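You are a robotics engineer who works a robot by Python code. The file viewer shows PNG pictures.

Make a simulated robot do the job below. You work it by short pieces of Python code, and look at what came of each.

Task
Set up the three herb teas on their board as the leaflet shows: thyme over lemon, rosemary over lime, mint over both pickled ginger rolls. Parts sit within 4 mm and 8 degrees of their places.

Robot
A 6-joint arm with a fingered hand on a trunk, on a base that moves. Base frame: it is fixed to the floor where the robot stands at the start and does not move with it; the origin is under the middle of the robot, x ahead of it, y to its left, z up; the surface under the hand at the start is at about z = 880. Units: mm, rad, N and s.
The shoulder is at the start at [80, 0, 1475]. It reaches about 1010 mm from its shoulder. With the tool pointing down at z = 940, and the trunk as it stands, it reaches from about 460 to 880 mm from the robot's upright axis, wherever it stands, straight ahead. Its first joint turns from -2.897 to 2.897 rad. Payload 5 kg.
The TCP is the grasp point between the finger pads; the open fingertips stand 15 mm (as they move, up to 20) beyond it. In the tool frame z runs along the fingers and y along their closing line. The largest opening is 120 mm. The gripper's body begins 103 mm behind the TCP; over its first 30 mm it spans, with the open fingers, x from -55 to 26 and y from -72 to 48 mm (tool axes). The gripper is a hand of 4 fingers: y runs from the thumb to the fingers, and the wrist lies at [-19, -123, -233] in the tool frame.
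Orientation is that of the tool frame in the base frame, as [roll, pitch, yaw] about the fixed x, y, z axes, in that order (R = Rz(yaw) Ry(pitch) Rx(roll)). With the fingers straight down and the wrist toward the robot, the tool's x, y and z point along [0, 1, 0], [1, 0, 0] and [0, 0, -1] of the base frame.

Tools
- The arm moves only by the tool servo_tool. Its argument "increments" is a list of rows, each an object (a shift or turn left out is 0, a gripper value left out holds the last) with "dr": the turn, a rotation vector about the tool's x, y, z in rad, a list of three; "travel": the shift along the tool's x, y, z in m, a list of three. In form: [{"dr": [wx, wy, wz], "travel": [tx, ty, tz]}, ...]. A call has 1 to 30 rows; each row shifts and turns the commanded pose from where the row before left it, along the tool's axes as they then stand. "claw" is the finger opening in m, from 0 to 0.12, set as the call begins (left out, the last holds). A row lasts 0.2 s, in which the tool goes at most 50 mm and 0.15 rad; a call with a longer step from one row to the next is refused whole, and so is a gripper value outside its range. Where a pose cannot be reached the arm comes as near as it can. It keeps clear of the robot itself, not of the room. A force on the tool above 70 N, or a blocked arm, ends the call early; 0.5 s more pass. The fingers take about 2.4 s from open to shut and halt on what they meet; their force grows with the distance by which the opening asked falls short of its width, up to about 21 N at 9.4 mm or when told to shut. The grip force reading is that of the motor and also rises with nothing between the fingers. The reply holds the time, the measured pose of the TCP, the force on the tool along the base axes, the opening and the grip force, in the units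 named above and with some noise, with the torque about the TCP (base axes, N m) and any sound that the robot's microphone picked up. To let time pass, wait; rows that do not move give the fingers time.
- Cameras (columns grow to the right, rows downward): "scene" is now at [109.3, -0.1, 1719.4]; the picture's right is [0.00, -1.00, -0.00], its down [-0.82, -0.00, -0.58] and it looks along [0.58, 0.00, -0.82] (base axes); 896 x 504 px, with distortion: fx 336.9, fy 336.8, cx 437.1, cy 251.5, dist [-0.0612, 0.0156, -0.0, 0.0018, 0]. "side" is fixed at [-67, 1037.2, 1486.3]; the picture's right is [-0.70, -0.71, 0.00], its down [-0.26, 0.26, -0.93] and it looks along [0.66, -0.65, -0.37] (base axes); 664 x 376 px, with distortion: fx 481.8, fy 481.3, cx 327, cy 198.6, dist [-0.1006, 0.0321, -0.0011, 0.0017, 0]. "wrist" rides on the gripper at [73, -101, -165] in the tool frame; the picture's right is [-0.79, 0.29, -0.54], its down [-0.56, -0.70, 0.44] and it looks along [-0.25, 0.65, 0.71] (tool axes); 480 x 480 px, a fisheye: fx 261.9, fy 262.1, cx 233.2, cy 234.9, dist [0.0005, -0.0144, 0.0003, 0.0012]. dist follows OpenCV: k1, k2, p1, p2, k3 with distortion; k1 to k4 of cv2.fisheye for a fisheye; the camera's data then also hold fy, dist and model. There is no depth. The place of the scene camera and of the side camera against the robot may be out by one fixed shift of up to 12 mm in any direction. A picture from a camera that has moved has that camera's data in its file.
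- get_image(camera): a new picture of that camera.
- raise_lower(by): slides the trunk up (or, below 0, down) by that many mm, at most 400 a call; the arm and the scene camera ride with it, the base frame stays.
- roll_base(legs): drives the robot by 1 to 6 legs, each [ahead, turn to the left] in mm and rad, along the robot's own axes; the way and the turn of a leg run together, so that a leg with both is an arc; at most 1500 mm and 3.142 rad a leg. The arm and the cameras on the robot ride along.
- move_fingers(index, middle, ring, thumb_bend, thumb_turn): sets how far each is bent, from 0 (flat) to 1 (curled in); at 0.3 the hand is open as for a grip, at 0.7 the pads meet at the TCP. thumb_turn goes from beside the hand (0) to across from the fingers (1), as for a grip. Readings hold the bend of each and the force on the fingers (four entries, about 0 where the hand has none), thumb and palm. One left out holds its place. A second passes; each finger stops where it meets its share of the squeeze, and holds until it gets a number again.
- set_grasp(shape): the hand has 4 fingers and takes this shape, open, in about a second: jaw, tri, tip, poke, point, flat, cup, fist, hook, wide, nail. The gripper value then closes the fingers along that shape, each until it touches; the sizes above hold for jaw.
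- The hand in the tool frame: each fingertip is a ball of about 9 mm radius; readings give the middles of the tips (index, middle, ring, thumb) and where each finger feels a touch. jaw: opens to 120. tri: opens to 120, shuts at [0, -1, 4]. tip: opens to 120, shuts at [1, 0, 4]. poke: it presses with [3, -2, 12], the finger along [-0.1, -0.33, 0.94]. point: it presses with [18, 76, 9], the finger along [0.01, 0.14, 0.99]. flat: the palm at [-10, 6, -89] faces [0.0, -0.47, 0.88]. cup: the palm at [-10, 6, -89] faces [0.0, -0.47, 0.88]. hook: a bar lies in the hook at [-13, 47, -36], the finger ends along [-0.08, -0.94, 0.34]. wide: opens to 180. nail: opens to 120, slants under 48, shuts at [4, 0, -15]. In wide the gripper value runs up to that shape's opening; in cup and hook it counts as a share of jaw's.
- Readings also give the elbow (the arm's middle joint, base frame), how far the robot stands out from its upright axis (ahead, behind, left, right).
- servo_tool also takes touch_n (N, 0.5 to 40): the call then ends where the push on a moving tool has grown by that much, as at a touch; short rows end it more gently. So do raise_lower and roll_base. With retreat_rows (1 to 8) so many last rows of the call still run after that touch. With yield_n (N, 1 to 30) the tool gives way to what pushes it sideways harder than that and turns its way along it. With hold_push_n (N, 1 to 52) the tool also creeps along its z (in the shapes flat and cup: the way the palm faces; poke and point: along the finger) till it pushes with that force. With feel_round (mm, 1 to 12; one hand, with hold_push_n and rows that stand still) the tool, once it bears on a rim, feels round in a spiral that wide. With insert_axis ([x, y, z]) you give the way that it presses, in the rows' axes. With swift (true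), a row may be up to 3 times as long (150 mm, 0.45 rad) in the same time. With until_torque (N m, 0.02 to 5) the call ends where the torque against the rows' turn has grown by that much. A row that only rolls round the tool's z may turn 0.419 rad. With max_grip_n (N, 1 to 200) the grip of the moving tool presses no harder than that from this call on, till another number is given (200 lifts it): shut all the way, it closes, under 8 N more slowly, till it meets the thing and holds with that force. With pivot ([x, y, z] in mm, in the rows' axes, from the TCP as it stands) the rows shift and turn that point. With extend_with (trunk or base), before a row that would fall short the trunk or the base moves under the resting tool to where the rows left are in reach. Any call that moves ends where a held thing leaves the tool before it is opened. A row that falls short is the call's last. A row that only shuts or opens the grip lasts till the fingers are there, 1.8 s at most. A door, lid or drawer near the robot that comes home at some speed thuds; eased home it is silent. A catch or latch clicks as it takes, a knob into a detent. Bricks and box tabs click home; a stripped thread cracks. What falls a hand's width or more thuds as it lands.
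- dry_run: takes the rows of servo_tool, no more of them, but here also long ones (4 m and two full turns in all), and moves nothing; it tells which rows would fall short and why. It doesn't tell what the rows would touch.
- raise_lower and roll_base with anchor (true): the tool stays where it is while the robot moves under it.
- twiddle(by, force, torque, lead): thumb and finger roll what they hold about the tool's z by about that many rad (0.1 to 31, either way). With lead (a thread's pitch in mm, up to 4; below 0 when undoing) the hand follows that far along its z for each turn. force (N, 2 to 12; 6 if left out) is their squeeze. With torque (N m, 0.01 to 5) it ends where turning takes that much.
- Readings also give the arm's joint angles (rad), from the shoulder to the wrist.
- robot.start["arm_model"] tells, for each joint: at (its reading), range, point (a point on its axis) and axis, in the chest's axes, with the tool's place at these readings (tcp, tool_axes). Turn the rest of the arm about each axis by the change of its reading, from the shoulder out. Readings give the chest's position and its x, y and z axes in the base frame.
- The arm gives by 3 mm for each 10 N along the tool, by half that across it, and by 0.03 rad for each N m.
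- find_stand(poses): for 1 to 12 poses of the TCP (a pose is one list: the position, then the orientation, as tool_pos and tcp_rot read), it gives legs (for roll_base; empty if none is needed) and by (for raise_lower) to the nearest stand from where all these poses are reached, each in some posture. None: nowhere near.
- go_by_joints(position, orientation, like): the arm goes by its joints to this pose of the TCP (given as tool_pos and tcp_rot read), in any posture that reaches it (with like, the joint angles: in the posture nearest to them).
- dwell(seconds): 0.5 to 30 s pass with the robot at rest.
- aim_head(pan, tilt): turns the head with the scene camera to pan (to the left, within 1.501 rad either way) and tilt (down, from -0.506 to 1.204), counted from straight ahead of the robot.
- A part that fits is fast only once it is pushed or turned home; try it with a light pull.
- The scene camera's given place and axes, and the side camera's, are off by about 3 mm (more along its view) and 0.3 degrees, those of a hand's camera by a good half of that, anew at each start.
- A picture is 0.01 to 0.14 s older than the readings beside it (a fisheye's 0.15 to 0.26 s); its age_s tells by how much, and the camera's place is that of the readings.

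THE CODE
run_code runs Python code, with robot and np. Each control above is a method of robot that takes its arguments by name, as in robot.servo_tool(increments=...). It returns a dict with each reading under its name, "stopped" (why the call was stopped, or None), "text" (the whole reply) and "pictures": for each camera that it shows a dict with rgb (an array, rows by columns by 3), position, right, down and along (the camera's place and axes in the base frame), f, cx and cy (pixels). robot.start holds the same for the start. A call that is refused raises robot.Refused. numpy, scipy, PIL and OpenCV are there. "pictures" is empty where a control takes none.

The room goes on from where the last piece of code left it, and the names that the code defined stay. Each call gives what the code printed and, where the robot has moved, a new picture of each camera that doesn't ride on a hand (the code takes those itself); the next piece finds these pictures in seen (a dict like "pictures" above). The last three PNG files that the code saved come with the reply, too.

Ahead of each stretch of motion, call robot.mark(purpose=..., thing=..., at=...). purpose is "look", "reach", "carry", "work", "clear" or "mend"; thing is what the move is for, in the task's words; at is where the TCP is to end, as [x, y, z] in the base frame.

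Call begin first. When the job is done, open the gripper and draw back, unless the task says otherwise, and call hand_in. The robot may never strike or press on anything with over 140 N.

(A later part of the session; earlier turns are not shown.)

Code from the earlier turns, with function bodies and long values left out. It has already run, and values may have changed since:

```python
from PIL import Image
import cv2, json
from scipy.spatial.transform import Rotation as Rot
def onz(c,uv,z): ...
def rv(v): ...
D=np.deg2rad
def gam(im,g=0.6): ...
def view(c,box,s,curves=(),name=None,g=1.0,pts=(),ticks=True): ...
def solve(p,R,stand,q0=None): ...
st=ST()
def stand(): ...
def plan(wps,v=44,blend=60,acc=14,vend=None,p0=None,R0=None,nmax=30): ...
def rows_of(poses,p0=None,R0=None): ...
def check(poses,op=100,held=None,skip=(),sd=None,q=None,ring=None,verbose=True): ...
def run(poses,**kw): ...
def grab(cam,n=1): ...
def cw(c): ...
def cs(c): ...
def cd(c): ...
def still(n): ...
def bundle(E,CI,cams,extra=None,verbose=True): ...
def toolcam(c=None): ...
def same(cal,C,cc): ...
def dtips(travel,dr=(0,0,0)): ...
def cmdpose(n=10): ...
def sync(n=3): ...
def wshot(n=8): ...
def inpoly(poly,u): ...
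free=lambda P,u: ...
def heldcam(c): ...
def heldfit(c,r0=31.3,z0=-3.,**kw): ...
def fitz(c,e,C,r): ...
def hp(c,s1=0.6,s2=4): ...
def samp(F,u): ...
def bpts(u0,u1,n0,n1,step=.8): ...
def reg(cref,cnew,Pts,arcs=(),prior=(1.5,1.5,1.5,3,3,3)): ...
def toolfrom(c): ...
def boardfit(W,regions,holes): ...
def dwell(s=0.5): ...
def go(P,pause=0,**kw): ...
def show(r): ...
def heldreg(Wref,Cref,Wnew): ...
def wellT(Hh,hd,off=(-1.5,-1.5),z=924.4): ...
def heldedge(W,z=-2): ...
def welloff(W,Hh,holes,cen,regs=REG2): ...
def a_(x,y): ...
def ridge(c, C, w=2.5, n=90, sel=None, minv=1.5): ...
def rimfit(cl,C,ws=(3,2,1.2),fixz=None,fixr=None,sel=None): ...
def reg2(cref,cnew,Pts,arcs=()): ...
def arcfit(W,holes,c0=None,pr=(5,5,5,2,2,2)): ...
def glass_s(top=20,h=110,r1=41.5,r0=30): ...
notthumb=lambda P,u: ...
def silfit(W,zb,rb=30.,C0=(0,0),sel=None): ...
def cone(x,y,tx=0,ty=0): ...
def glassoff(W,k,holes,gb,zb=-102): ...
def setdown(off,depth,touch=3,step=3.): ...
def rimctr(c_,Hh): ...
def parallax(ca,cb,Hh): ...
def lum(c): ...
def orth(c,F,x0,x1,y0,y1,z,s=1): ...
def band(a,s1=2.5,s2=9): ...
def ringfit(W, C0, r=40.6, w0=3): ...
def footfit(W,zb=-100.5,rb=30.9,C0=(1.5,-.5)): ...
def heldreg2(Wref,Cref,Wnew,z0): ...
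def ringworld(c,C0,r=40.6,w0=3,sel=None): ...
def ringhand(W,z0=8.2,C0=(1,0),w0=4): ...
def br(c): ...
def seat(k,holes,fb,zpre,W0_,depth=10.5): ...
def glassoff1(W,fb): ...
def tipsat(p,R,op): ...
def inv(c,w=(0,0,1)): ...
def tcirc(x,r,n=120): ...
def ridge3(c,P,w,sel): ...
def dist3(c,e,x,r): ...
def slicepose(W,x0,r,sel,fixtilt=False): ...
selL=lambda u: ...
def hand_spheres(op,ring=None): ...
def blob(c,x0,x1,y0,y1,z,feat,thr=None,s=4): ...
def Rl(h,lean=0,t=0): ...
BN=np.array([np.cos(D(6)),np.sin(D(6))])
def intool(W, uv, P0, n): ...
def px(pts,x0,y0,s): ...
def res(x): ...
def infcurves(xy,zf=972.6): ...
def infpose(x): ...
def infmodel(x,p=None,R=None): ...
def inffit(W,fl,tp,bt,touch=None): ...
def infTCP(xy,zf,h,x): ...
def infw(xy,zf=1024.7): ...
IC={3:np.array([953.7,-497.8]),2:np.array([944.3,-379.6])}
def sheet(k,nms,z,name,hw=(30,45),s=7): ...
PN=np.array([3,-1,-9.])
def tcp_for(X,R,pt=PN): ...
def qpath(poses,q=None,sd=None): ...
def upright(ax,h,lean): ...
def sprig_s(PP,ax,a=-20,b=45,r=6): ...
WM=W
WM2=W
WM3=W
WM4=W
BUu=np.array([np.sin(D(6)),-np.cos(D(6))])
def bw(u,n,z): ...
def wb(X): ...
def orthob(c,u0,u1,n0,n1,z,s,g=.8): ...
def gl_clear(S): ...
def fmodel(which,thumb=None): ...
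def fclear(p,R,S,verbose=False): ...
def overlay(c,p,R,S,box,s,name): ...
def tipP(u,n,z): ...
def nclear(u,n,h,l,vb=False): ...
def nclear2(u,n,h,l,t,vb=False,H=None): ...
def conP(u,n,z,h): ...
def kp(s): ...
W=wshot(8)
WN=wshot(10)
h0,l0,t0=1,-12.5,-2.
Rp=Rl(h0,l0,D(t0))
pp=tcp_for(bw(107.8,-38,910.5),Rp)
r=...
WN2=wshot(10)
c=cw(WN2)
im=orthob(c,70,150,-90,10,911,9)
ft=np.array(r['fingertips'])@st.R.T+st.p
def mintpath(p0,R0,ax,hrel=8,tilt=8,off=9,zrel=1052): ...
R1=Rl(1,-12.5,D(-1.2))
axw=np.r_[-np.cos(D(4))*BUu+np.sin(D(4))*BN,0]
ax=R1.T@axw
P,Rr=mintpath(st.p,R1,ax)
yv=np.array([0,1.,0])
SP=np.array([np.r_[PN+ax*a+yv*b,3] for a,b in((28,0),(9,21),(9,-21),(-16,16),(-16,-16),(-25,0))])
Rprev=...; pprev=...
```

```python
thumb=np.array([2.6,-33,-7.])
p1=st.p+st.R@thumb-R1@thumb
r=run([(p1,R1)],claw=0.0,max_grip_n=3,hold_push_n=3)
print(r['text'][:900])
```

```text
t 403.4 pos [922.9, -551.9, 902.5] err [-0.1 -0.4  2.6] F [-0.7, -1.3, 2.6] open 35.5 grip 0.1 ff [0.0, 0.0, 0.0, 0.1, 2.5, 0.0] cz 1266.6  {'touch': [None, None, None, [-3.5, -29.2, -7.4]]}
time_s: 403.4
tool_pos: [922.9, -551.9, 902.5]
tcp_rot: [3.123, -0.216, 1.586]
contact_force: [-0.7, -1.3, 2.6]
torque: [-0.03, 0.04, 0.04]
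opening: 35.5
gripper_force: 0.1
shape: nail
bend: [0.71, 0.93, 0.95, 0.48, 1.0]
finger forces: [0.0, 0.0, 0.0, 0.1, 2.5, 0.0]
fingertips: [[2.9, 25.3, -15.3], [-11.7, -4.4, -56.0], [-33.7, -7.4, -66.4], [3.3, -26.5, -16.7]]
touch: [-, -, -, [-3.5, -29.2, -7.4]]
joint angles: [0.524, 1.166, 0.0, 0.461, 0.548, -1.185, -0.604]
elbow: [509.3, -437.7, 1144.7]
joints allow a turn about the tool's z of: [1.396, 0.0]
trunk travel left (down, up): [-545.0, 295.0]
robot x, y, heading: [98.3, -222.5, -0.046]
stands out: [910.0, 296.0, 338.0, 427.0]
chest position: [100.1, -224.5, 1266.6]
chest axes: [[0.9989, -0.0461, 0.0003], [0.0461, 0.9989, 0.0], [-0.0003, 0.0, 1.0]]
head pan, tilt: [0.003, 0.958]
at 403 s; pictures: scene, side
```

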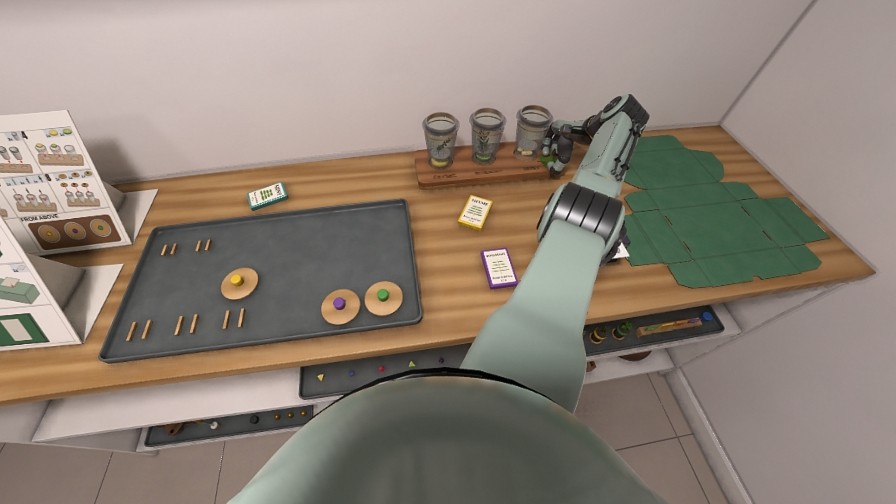

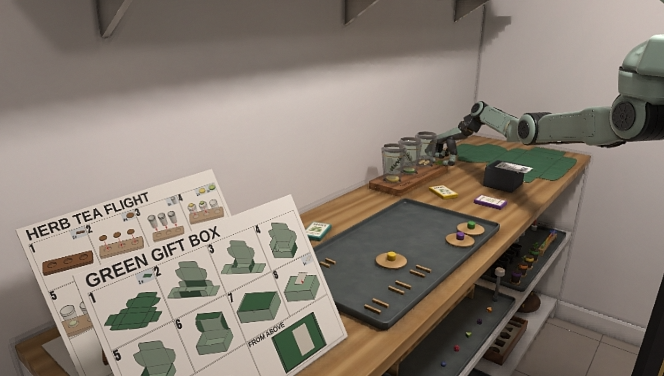

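```python
r=run(still(1),claw=0.0,max_grip_n=3,hold_push_n=3)
print(r['fingertips'],r.get('touch'),r['bend'])
WN3=wshot(3);c=cw(WN3)
view(WN3,(170,220,290,340),8,name='a.png',g=.8);
```

```text
t 404.2 pos [922.4, -552.3, 902.9] err [-0.6 -0.8  3. ] F [0.6, 0.3, 3.0] open 21.7 grip 3.3 ff [1.8, 0.1, 0.0, 0.0, 3.2, 0.1] cz 1267.1  {'touch': [[1.6, 13.3, -11.5], None, None, [5.2, -15.9, -9.1]]}
[[4.6, 18.0, -14.0], [-11.7, -4.4, -56.0], [-33.7, -7.4, -66.4], [2.3, -22.4, -16.8]] [[1.6, 13.3, -11.5], None, None, [5.2, -15.9, -9.1]] [0.72, 0.93, 0.95, 0.48, 1.0]
at 404 s; pictures: scene, side, a.png
```

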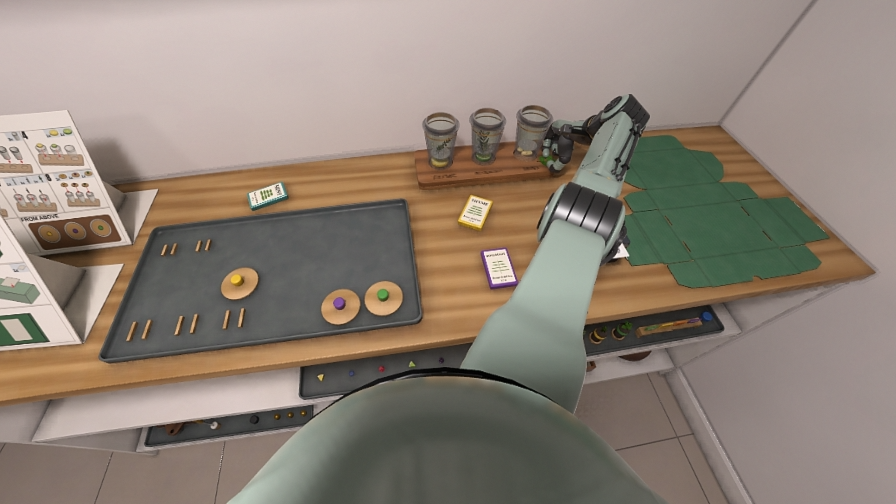

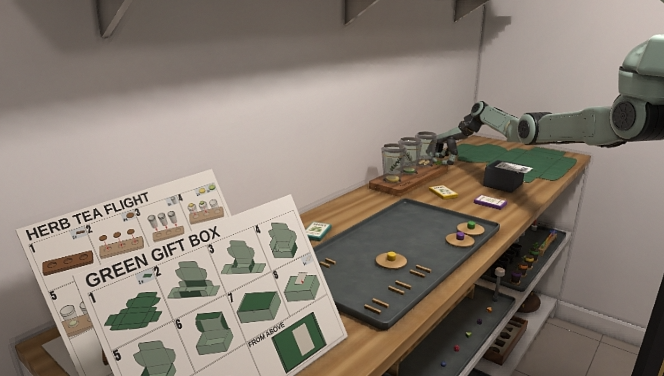

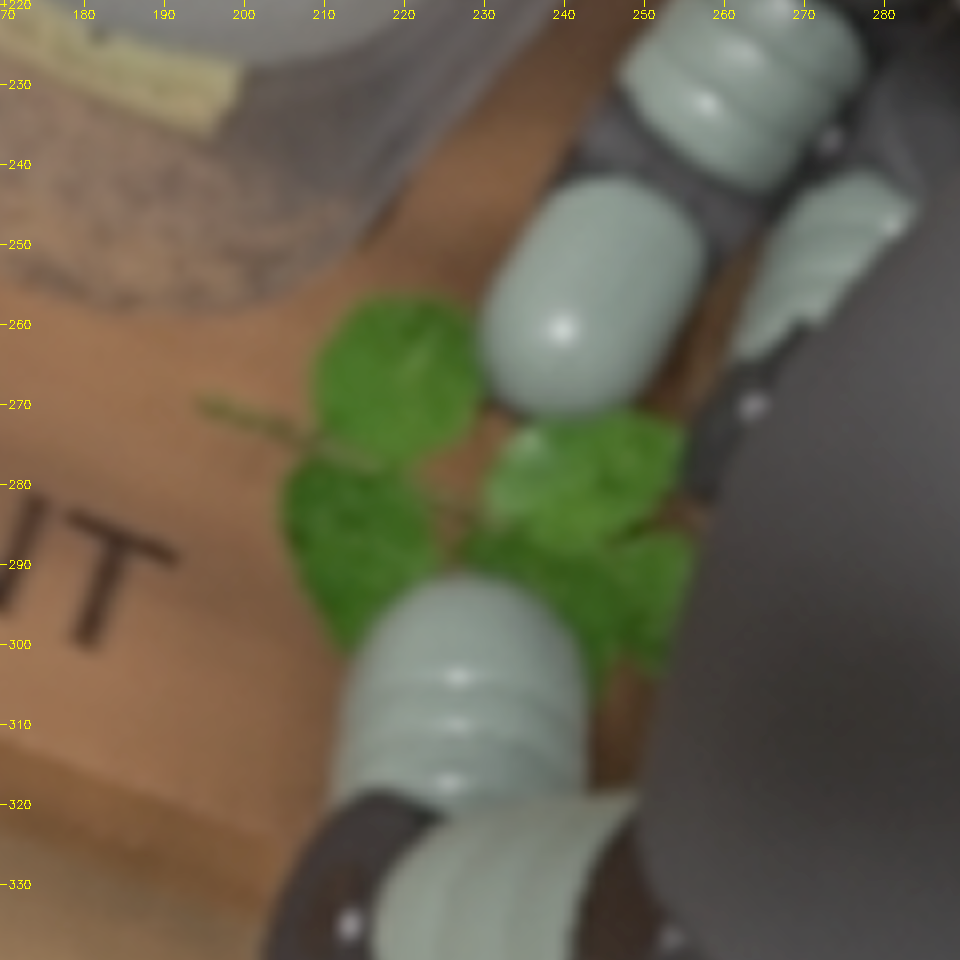

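```python
sync()
def mintpath(p0,R0,ax,hrel=8,tilt=8,off=9,zrel=1051):
    Rr=upright(ax,hrel,75)
    Rr=rv(np.r_[BN,0]*D(tilt))@Rr
    Rm=lambda f: Rot.from_rotvec(Rot.from_matrix(Rr@R0.T).as_rotvec()*f).as_matrix()@R0
    Xr=np.r_[np.array(IC[3])+off*BUu,zrel]
    wps=[(tcp_for(bw(124,-57,1000),R0),R0,30),(tcp_for(bw(119,-52,1054),Rm(.08)),Rm(.08),25),(tcp_for(Xr+[-2,-2,6],Rm(.45)),Rm(.45),25),(tcp_for(Xr,Rr),Rr,0)]
    return plan(wps,v=43,acc=16,vend=14,p0=p0,R0=R0),Rr
p0=st.p.copy();R0=st.R.copy()
lift=[(p0+np.r_[.5*BUu-.5*BN,6],R0),(p0+np.r_[3*BUu-4*BN,13],R0),(p0+np.r_[5*BUu-7*BN,19],R0)]
ax=R0.T@axw
P,Rr=mintpath(lift[-1][0],R0,ax)
print(min(fclear(p,R,hand_spheres(22,True),True)['G3'] for p,R in lift+P),len(P))
robot.mark(purpose='mend',thing='mint sprig',at=[float(v) for v in P[-1][0]])
r=run(lift);print(r['fingertips'],r.get('touch'))
WN4=wshot(2)
if not r['stopped'] and r['opening']>19:
    r=go(P);print(r['fingertips'],r.get('touch'))
    WN5=wshot(2)
    Image.fromarray(np.hstack([view(WN4,(170,220,290,340),5,g=.8),view(WN5,(170,220,290,340),5,g=.8)])).save('a.png')
else: view(WN4,(170,220,290,340),8,name='a.png',g=.8)
```

```text
sync [-0.2 -0.1  0.2] [-0.1 -0.1 -0.2]
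6.5 16
t 405.5 pos [918.7, -557.4, 915.4] err [ 2.3 -0.1 -3.7] F [0.5, 0.0, 0.5] open 5.7 grip 0.1 ff [0.0, 0.0, 0.0, 0.0, 0.0, 0.0] cz 1266.4 STOP stopped in row 3: the held thing left the tool; the commanded pose is now the measured one {'stopped in row 3': 'the held thing left the tool; the commanded pose is now the measured one'}
[[5.2, 9.0, -14.3], [-10.1, -4.3, -56.6], [-33.7, -7.4, -66.4], [2.6, -14.9, -16.0]] None
at 406 s; pictures: scene, side, a.png
```

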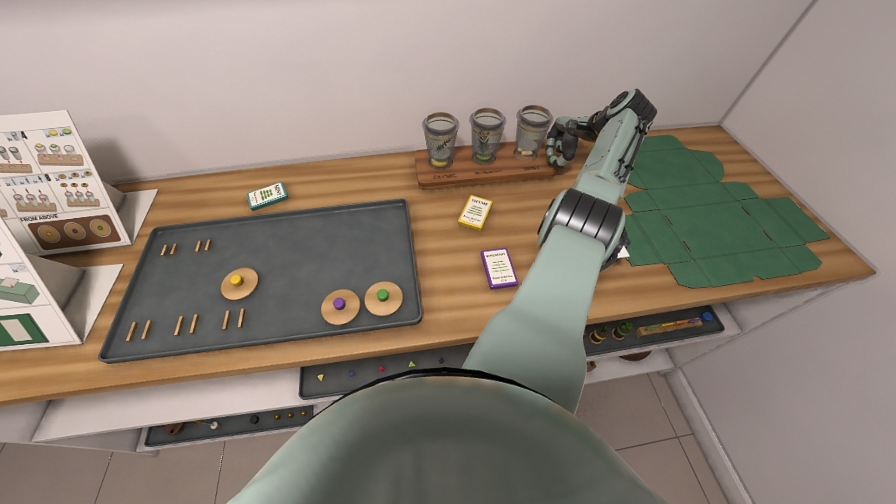

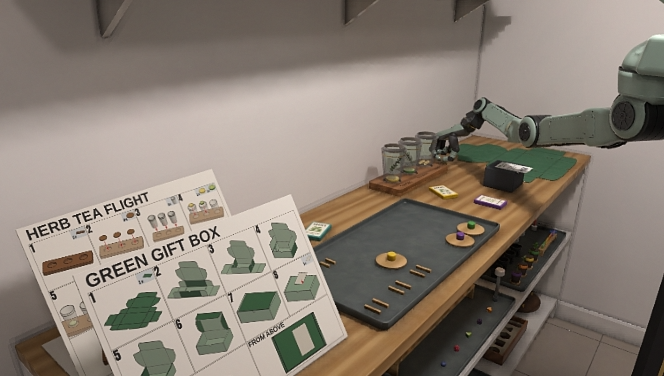

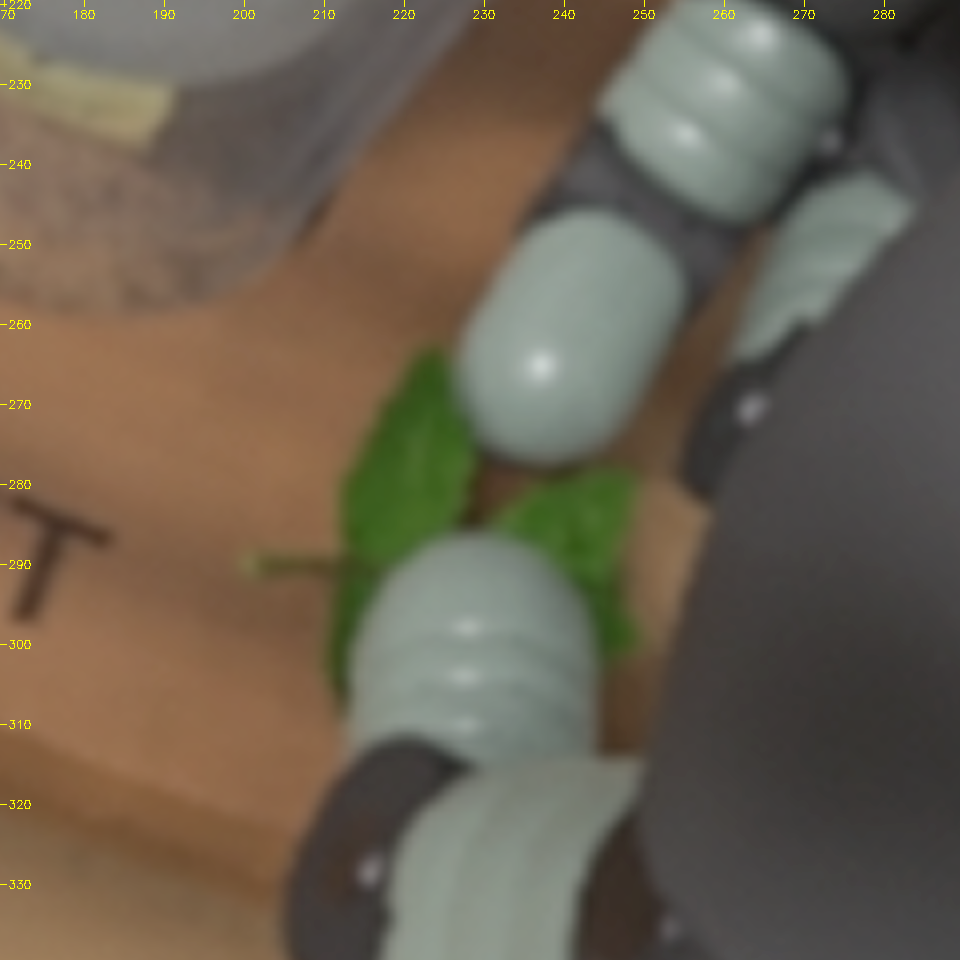

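```python
import time;time.sleep(1.0)
WN6=wshot(8);c=cw(WN6)
Image.fromarray(cv2.resize(gam(WN6['rgb'],.8),None,fx=2,fy=2,interpolation=cv2.INTER_CUBIC)).save('a.png')
S11=grab('scene',8);view(S11,(500,100,620,200),8,name='b.png',g=.8)
D11=grab('side',8);view(D11,(390,120,490,200),9,name='c.png',g=.8);
```

```text
at 406 s; pictures: a.png, b.png, c.png
```

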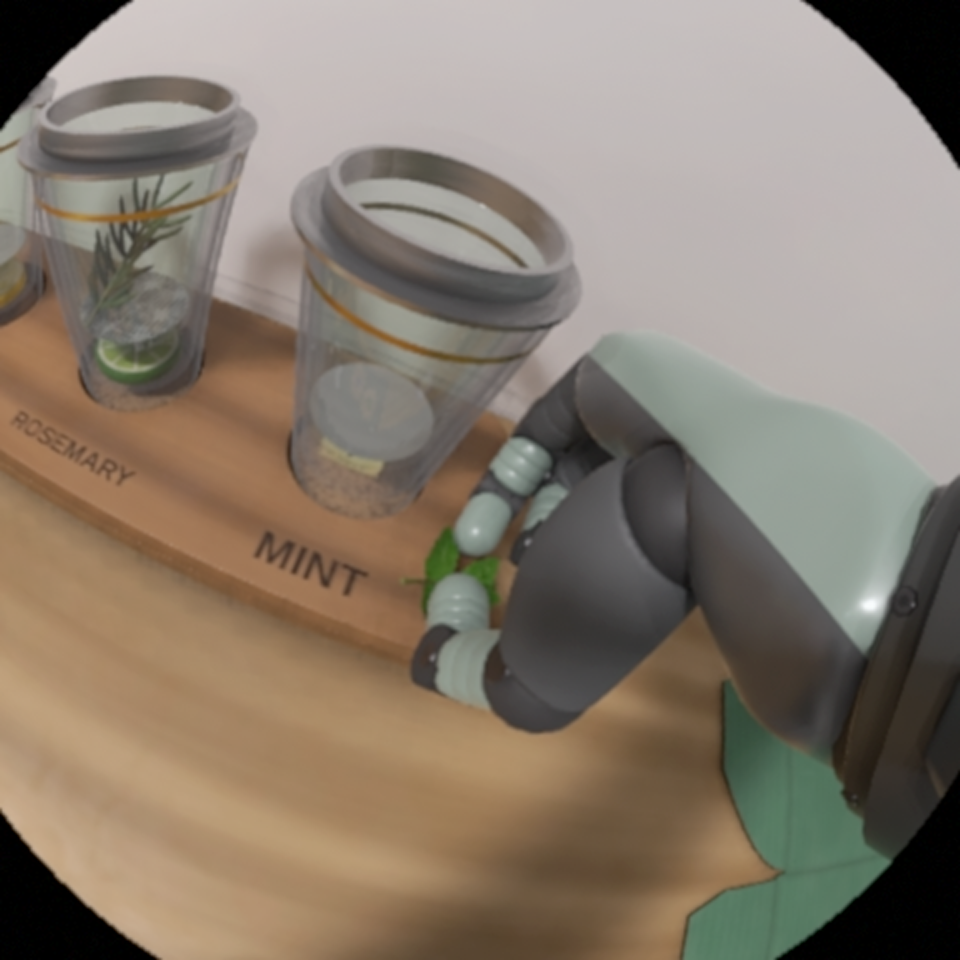

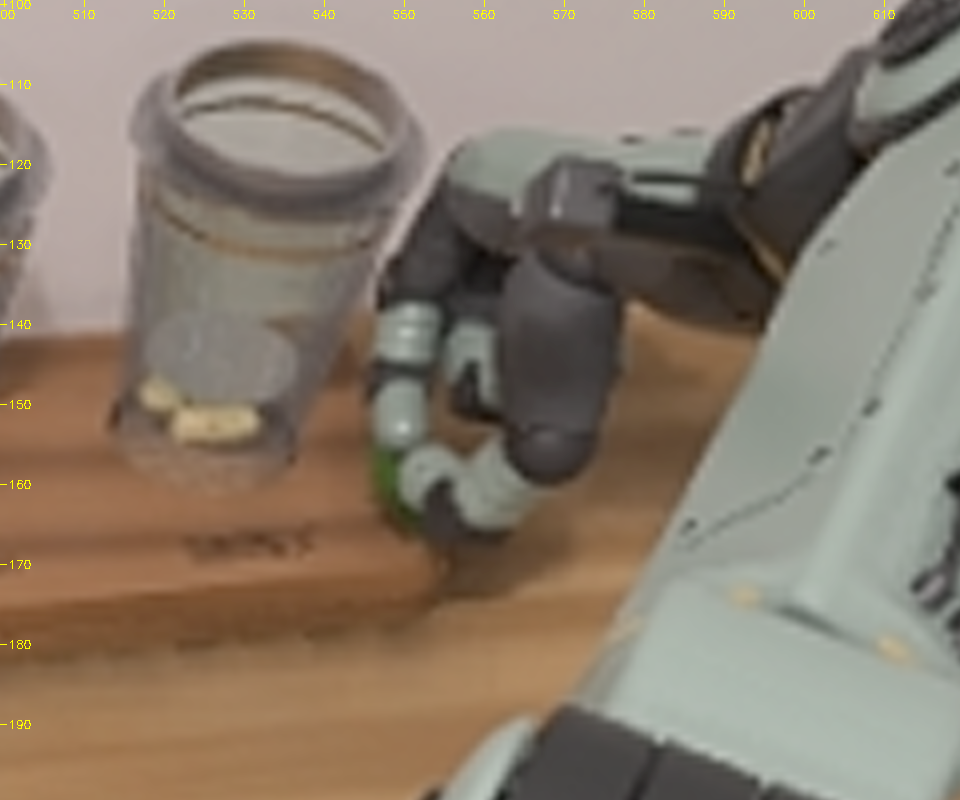

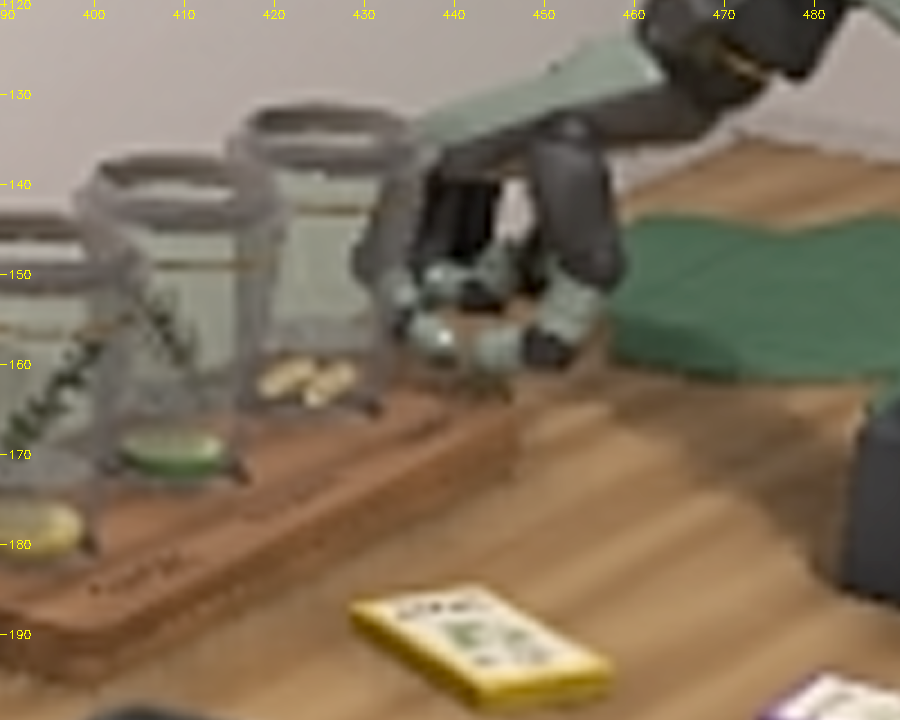

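```python
view(WN6,(185,245,265,325),12,name='a.png',g=.7)
c=cw(WN6)
print(wb(np.array(c['position'])).round(0))
ft=np.array(st.r['fingertips'])@st.R.T+st.p;print(wb(ft).round(1))
for nm,uv in dict(stem=(200.5,290),node=(212.5,290.5),A=(223.5,263),B=(213,308),A2=(249,279),B2=(249,300)).items():
    print(nm,[wb(onz(c,np.array([uv],float),z))[0].round(0).tolist() for z in(880,900,910,920,930)])
# flat model from two earlier views
ca,cb=cw(W),cw(WN2)
print(wb(np.array(ca['position'])).round(0),wb(np.array(cb['position'])).round(0))
Image.fromarray(np.hstack([view(WN,(170,245,260,335),6,g=.8),view(WN2,(185,240,275,330),6,g=.8)])).save('b.png')
Image.fromarray(orthob(c,80,160,-90,-10,911,10)).save('c.png')
```

```text
[  70. -145. 1090.]
[[113.5 -33.7 930.7]
 [136.2 -50.  968.4]
 [160.9 -55.4 972.8]
 [114.2 -57.8 931.3]]
stem [98.0, 96.0, 94.0, 93.0, 92.0]
node [109.0, 105.0, 103.0, 102.0, 100.0]
A [112.0, 108.0, 106.0, 104.0, 102.0]
B [114.0, 110.0, 108.0, 106.0, 103.0]
A2 [141.0, 135.0, 131.0, 128.0, 124.0]
B2 [145.0, 138.0, 135.0, 131.0, 128.0]
[  86. -231. 1151.] [  66. -142. 1076.]
at 406 s; pictures: a.png, b.png, c.png
```

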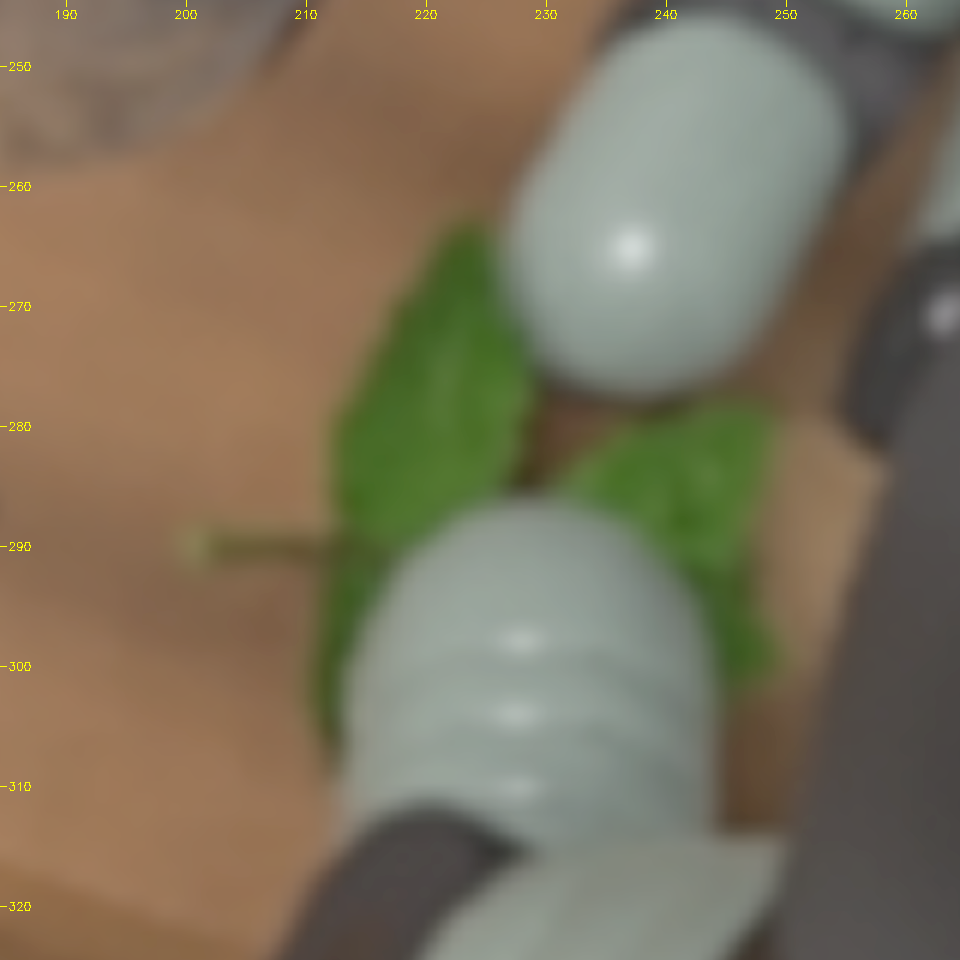

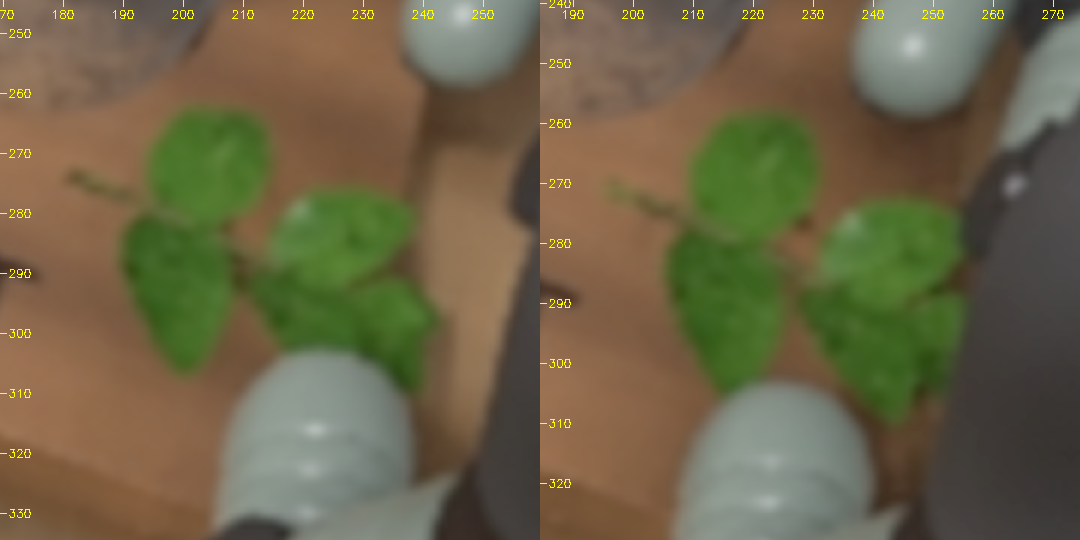

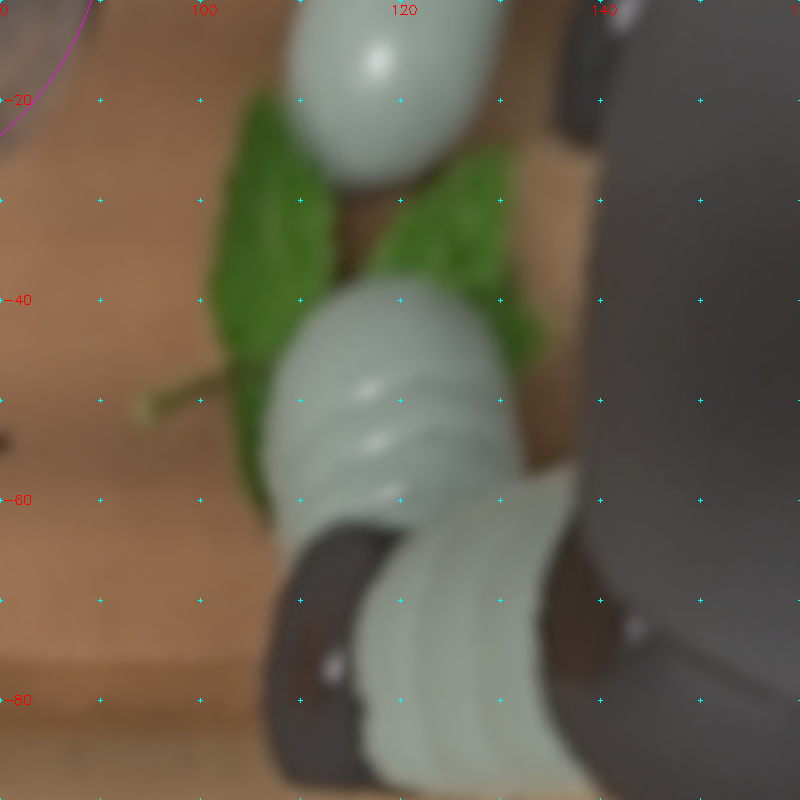

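```python
S11=grab('scene',20);D11=grab('side',20)
c=cw(WN6);L=dict(stem=(200.5,290),A=(223.5,263),B=(213,308),A2=(249,279),B2=(249,300))
cur=[np.array([onz(c,np.array([uv],float),z).reshape(3) for z in(895,900,905,910,915,920,925,930)]) for uv in L.values()]
ft=np.array(st.r['fingertips'])@st.R.T+st.p
a=view(cs(S11),(535,145,570,178),20,cur+[ft[[0,3]]],g=.7)
b=view(cd(D11),(425,145,460,178),20,cur+[ft[[0,3]]],g=.6)
Image.fromarray(np.hstack([a,b])).save('a.png')
a=view(cs(S11),(535,145,570,178),20,g=.7)
b=view(cd(D11),(425,145,460,178),20,g=.6)
Image.fromarray(np.hstack([a,b])).save('b.png')
Image.fromarray(np.hstack([view(WM2,(170,220,290,340),4,g=.8),view(WM3,(170,220,290,340),4,g=.8),view(WM4,(170,220,290,340),4,g=.8)])).save('c.png')
```

```text
at 406 s; pictures: a.png, b.png, c.png
```

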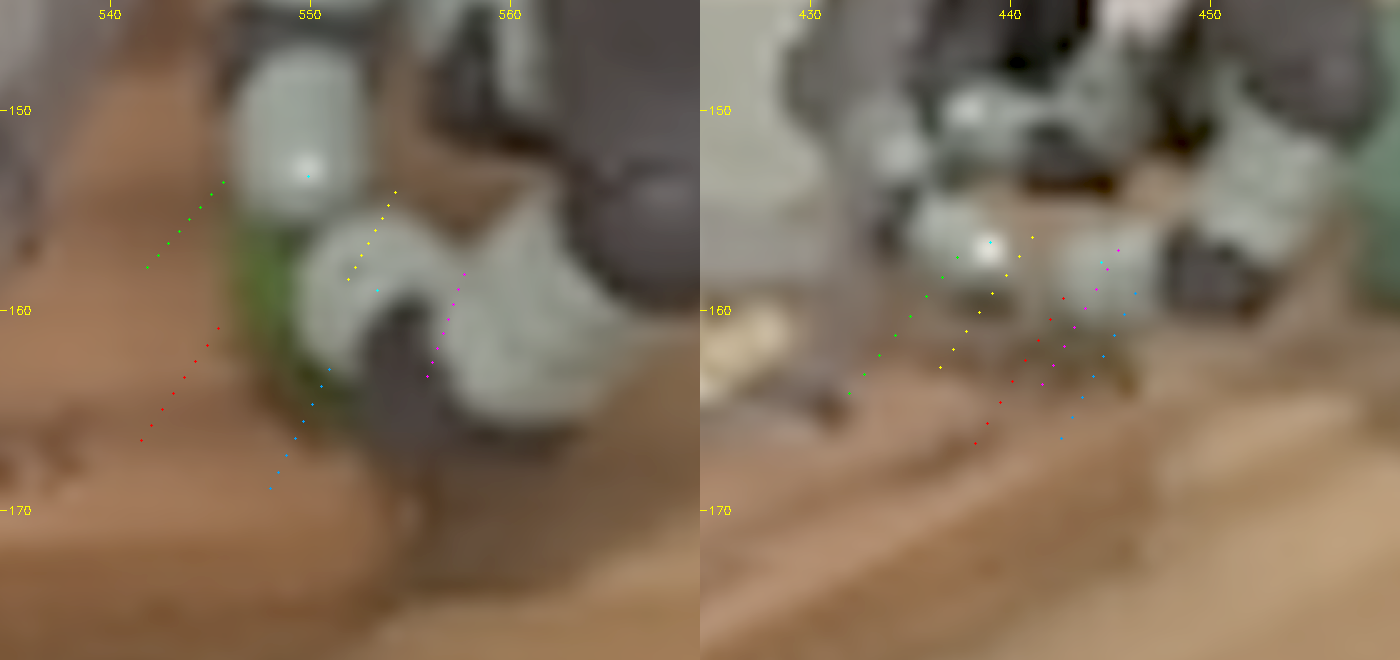

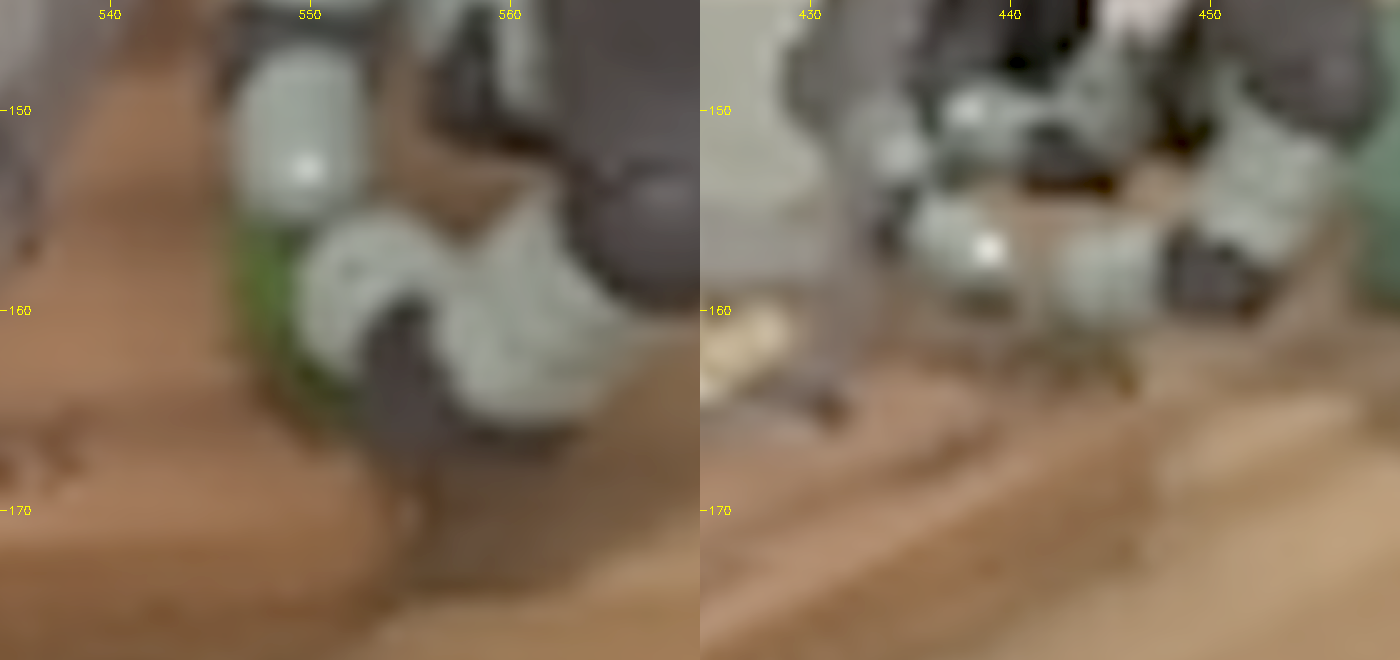

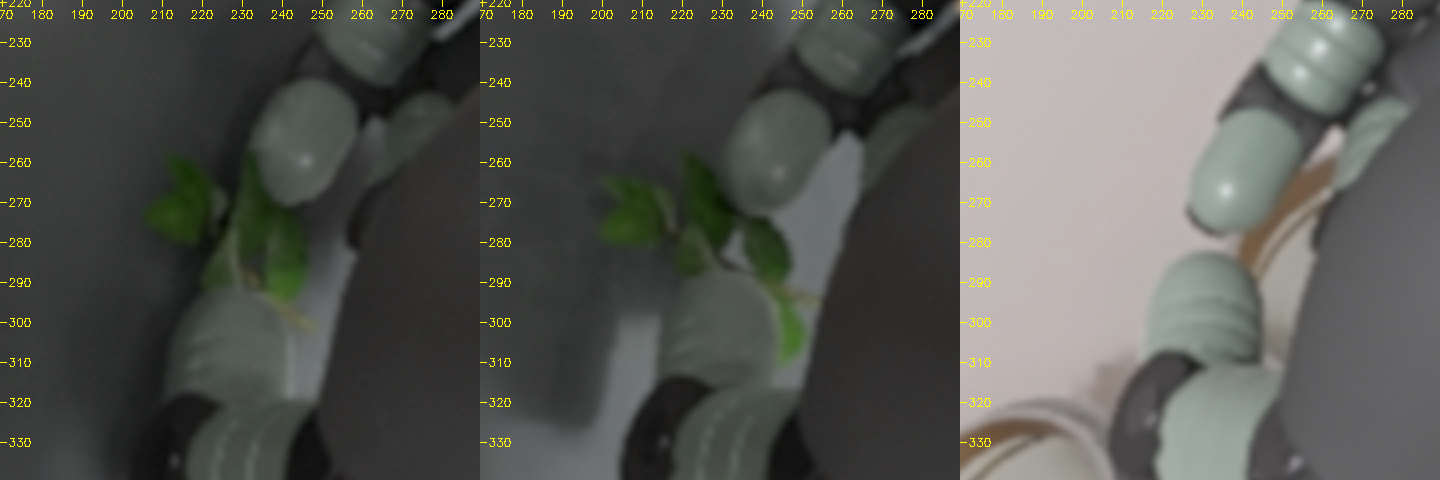

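```python
outl=np.array([(223.5,263),(220,267),(217,272),(214.5,277),(212.5,282),(212.3,286),(213,290),(212,295),(211.2,300),(211.2,304),(213,308),(200.5,290),(205,290),(229,276),(228,282)],float)
ims=[];ims2=[]
for z in(908,914,920,926,932):
    X=onz(c,outl,z).reshape(-1,3)
    ims.append(view(cs(S11),(540,148,558,170),15,[X],g=.7,ticks=False));ims2.append(view(cd(D11),(432,150,450,170),15,[X],g=.6,ticks=False))
Image.fromarray(np.vstack([np.hstack(ims),np.hstack(ims2)])).save('a.png')
# check the same method on the flat pose before the pinch
print([k for k in ('S','Sd') if k in globals()])
Image.fromarray(np.hstack([view(WM,(150,200,310,360),4,g=.7),view(WN3,(170,220,290,340),640/120,g=.8)[:640]])).save('b.png')
```

```text
['S', 'Sd']
at 406 s; pictures: a.png, b.png
```

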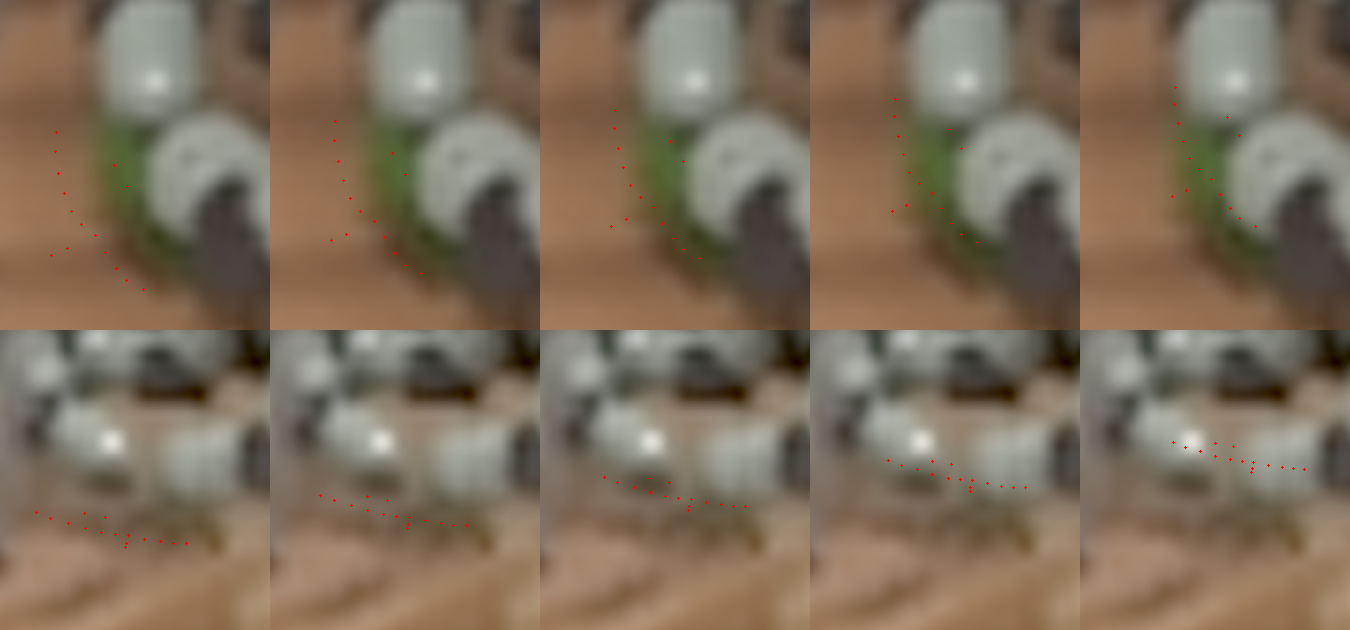

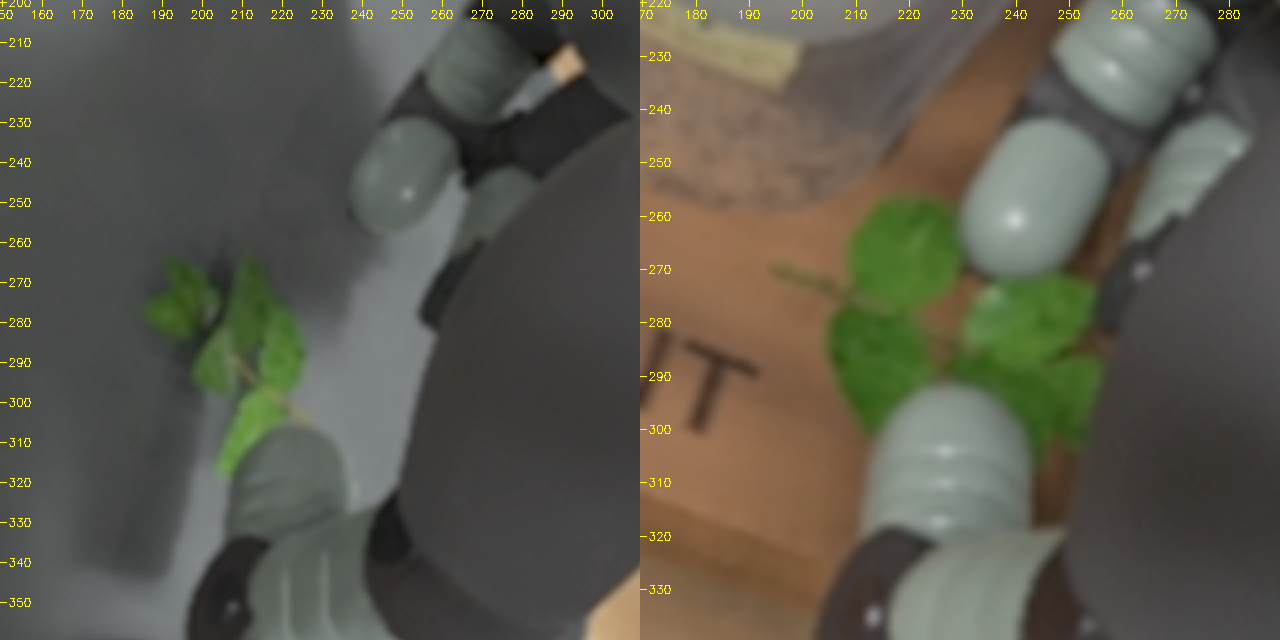

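```python
sync()
robot.mark(purpose='mend',thing='mint sprig',at=[float(v) for v in st.p+[0,0,3]])
r=run([(st.p+[0,0,1.5],st.R),(st.p+[0,0,3],st.R)]+[(st.p+[0,0,3],st.R)]*3,claw=0.045)
print(r['fingertips'],r['text'][-200:] if 'sound' in r['text'] else '')
WN7=wshot(10);c=cw(WN7)
view(WN7,(180,235,280,335),9,name='a.png',g=.7)
Image.fromarray(orthob(c,80,160,-90,-10,911,10)).save('b.png')
S12=grab('scene',16);D12=grab('side',16)
Image.fromarray(np.hstack([view(cs(S12),(535,145,570,178),20,g=.7),view(cd(D12),(425,145,460,178),20,g=.6)])).save('c.png')
```

```text
sync [-1.2  0.5  0.1] [-1.2  0.3 -2.4]
t 406.7 pos [917.9, -557.4, 920.4] err [ 0.4 -0.5  1.9] F [0.2, -0.1, 0.0] open 44.7 grip 0.0 ff [0.0, 0.0, 0.0, 0.0, 0.0, 0.1] cz 1266.4  {'mean force': [-0.31, 0.01, 0.3]}
[[3.0, 32.3, -14.9], [-10.1, -4.3, -56.6], [-33.7, -7.4, -66.4], [2.9, -31.6, -17.4]]
at 407 s; pictures: scene, side, a.png, b.png, c.png
```

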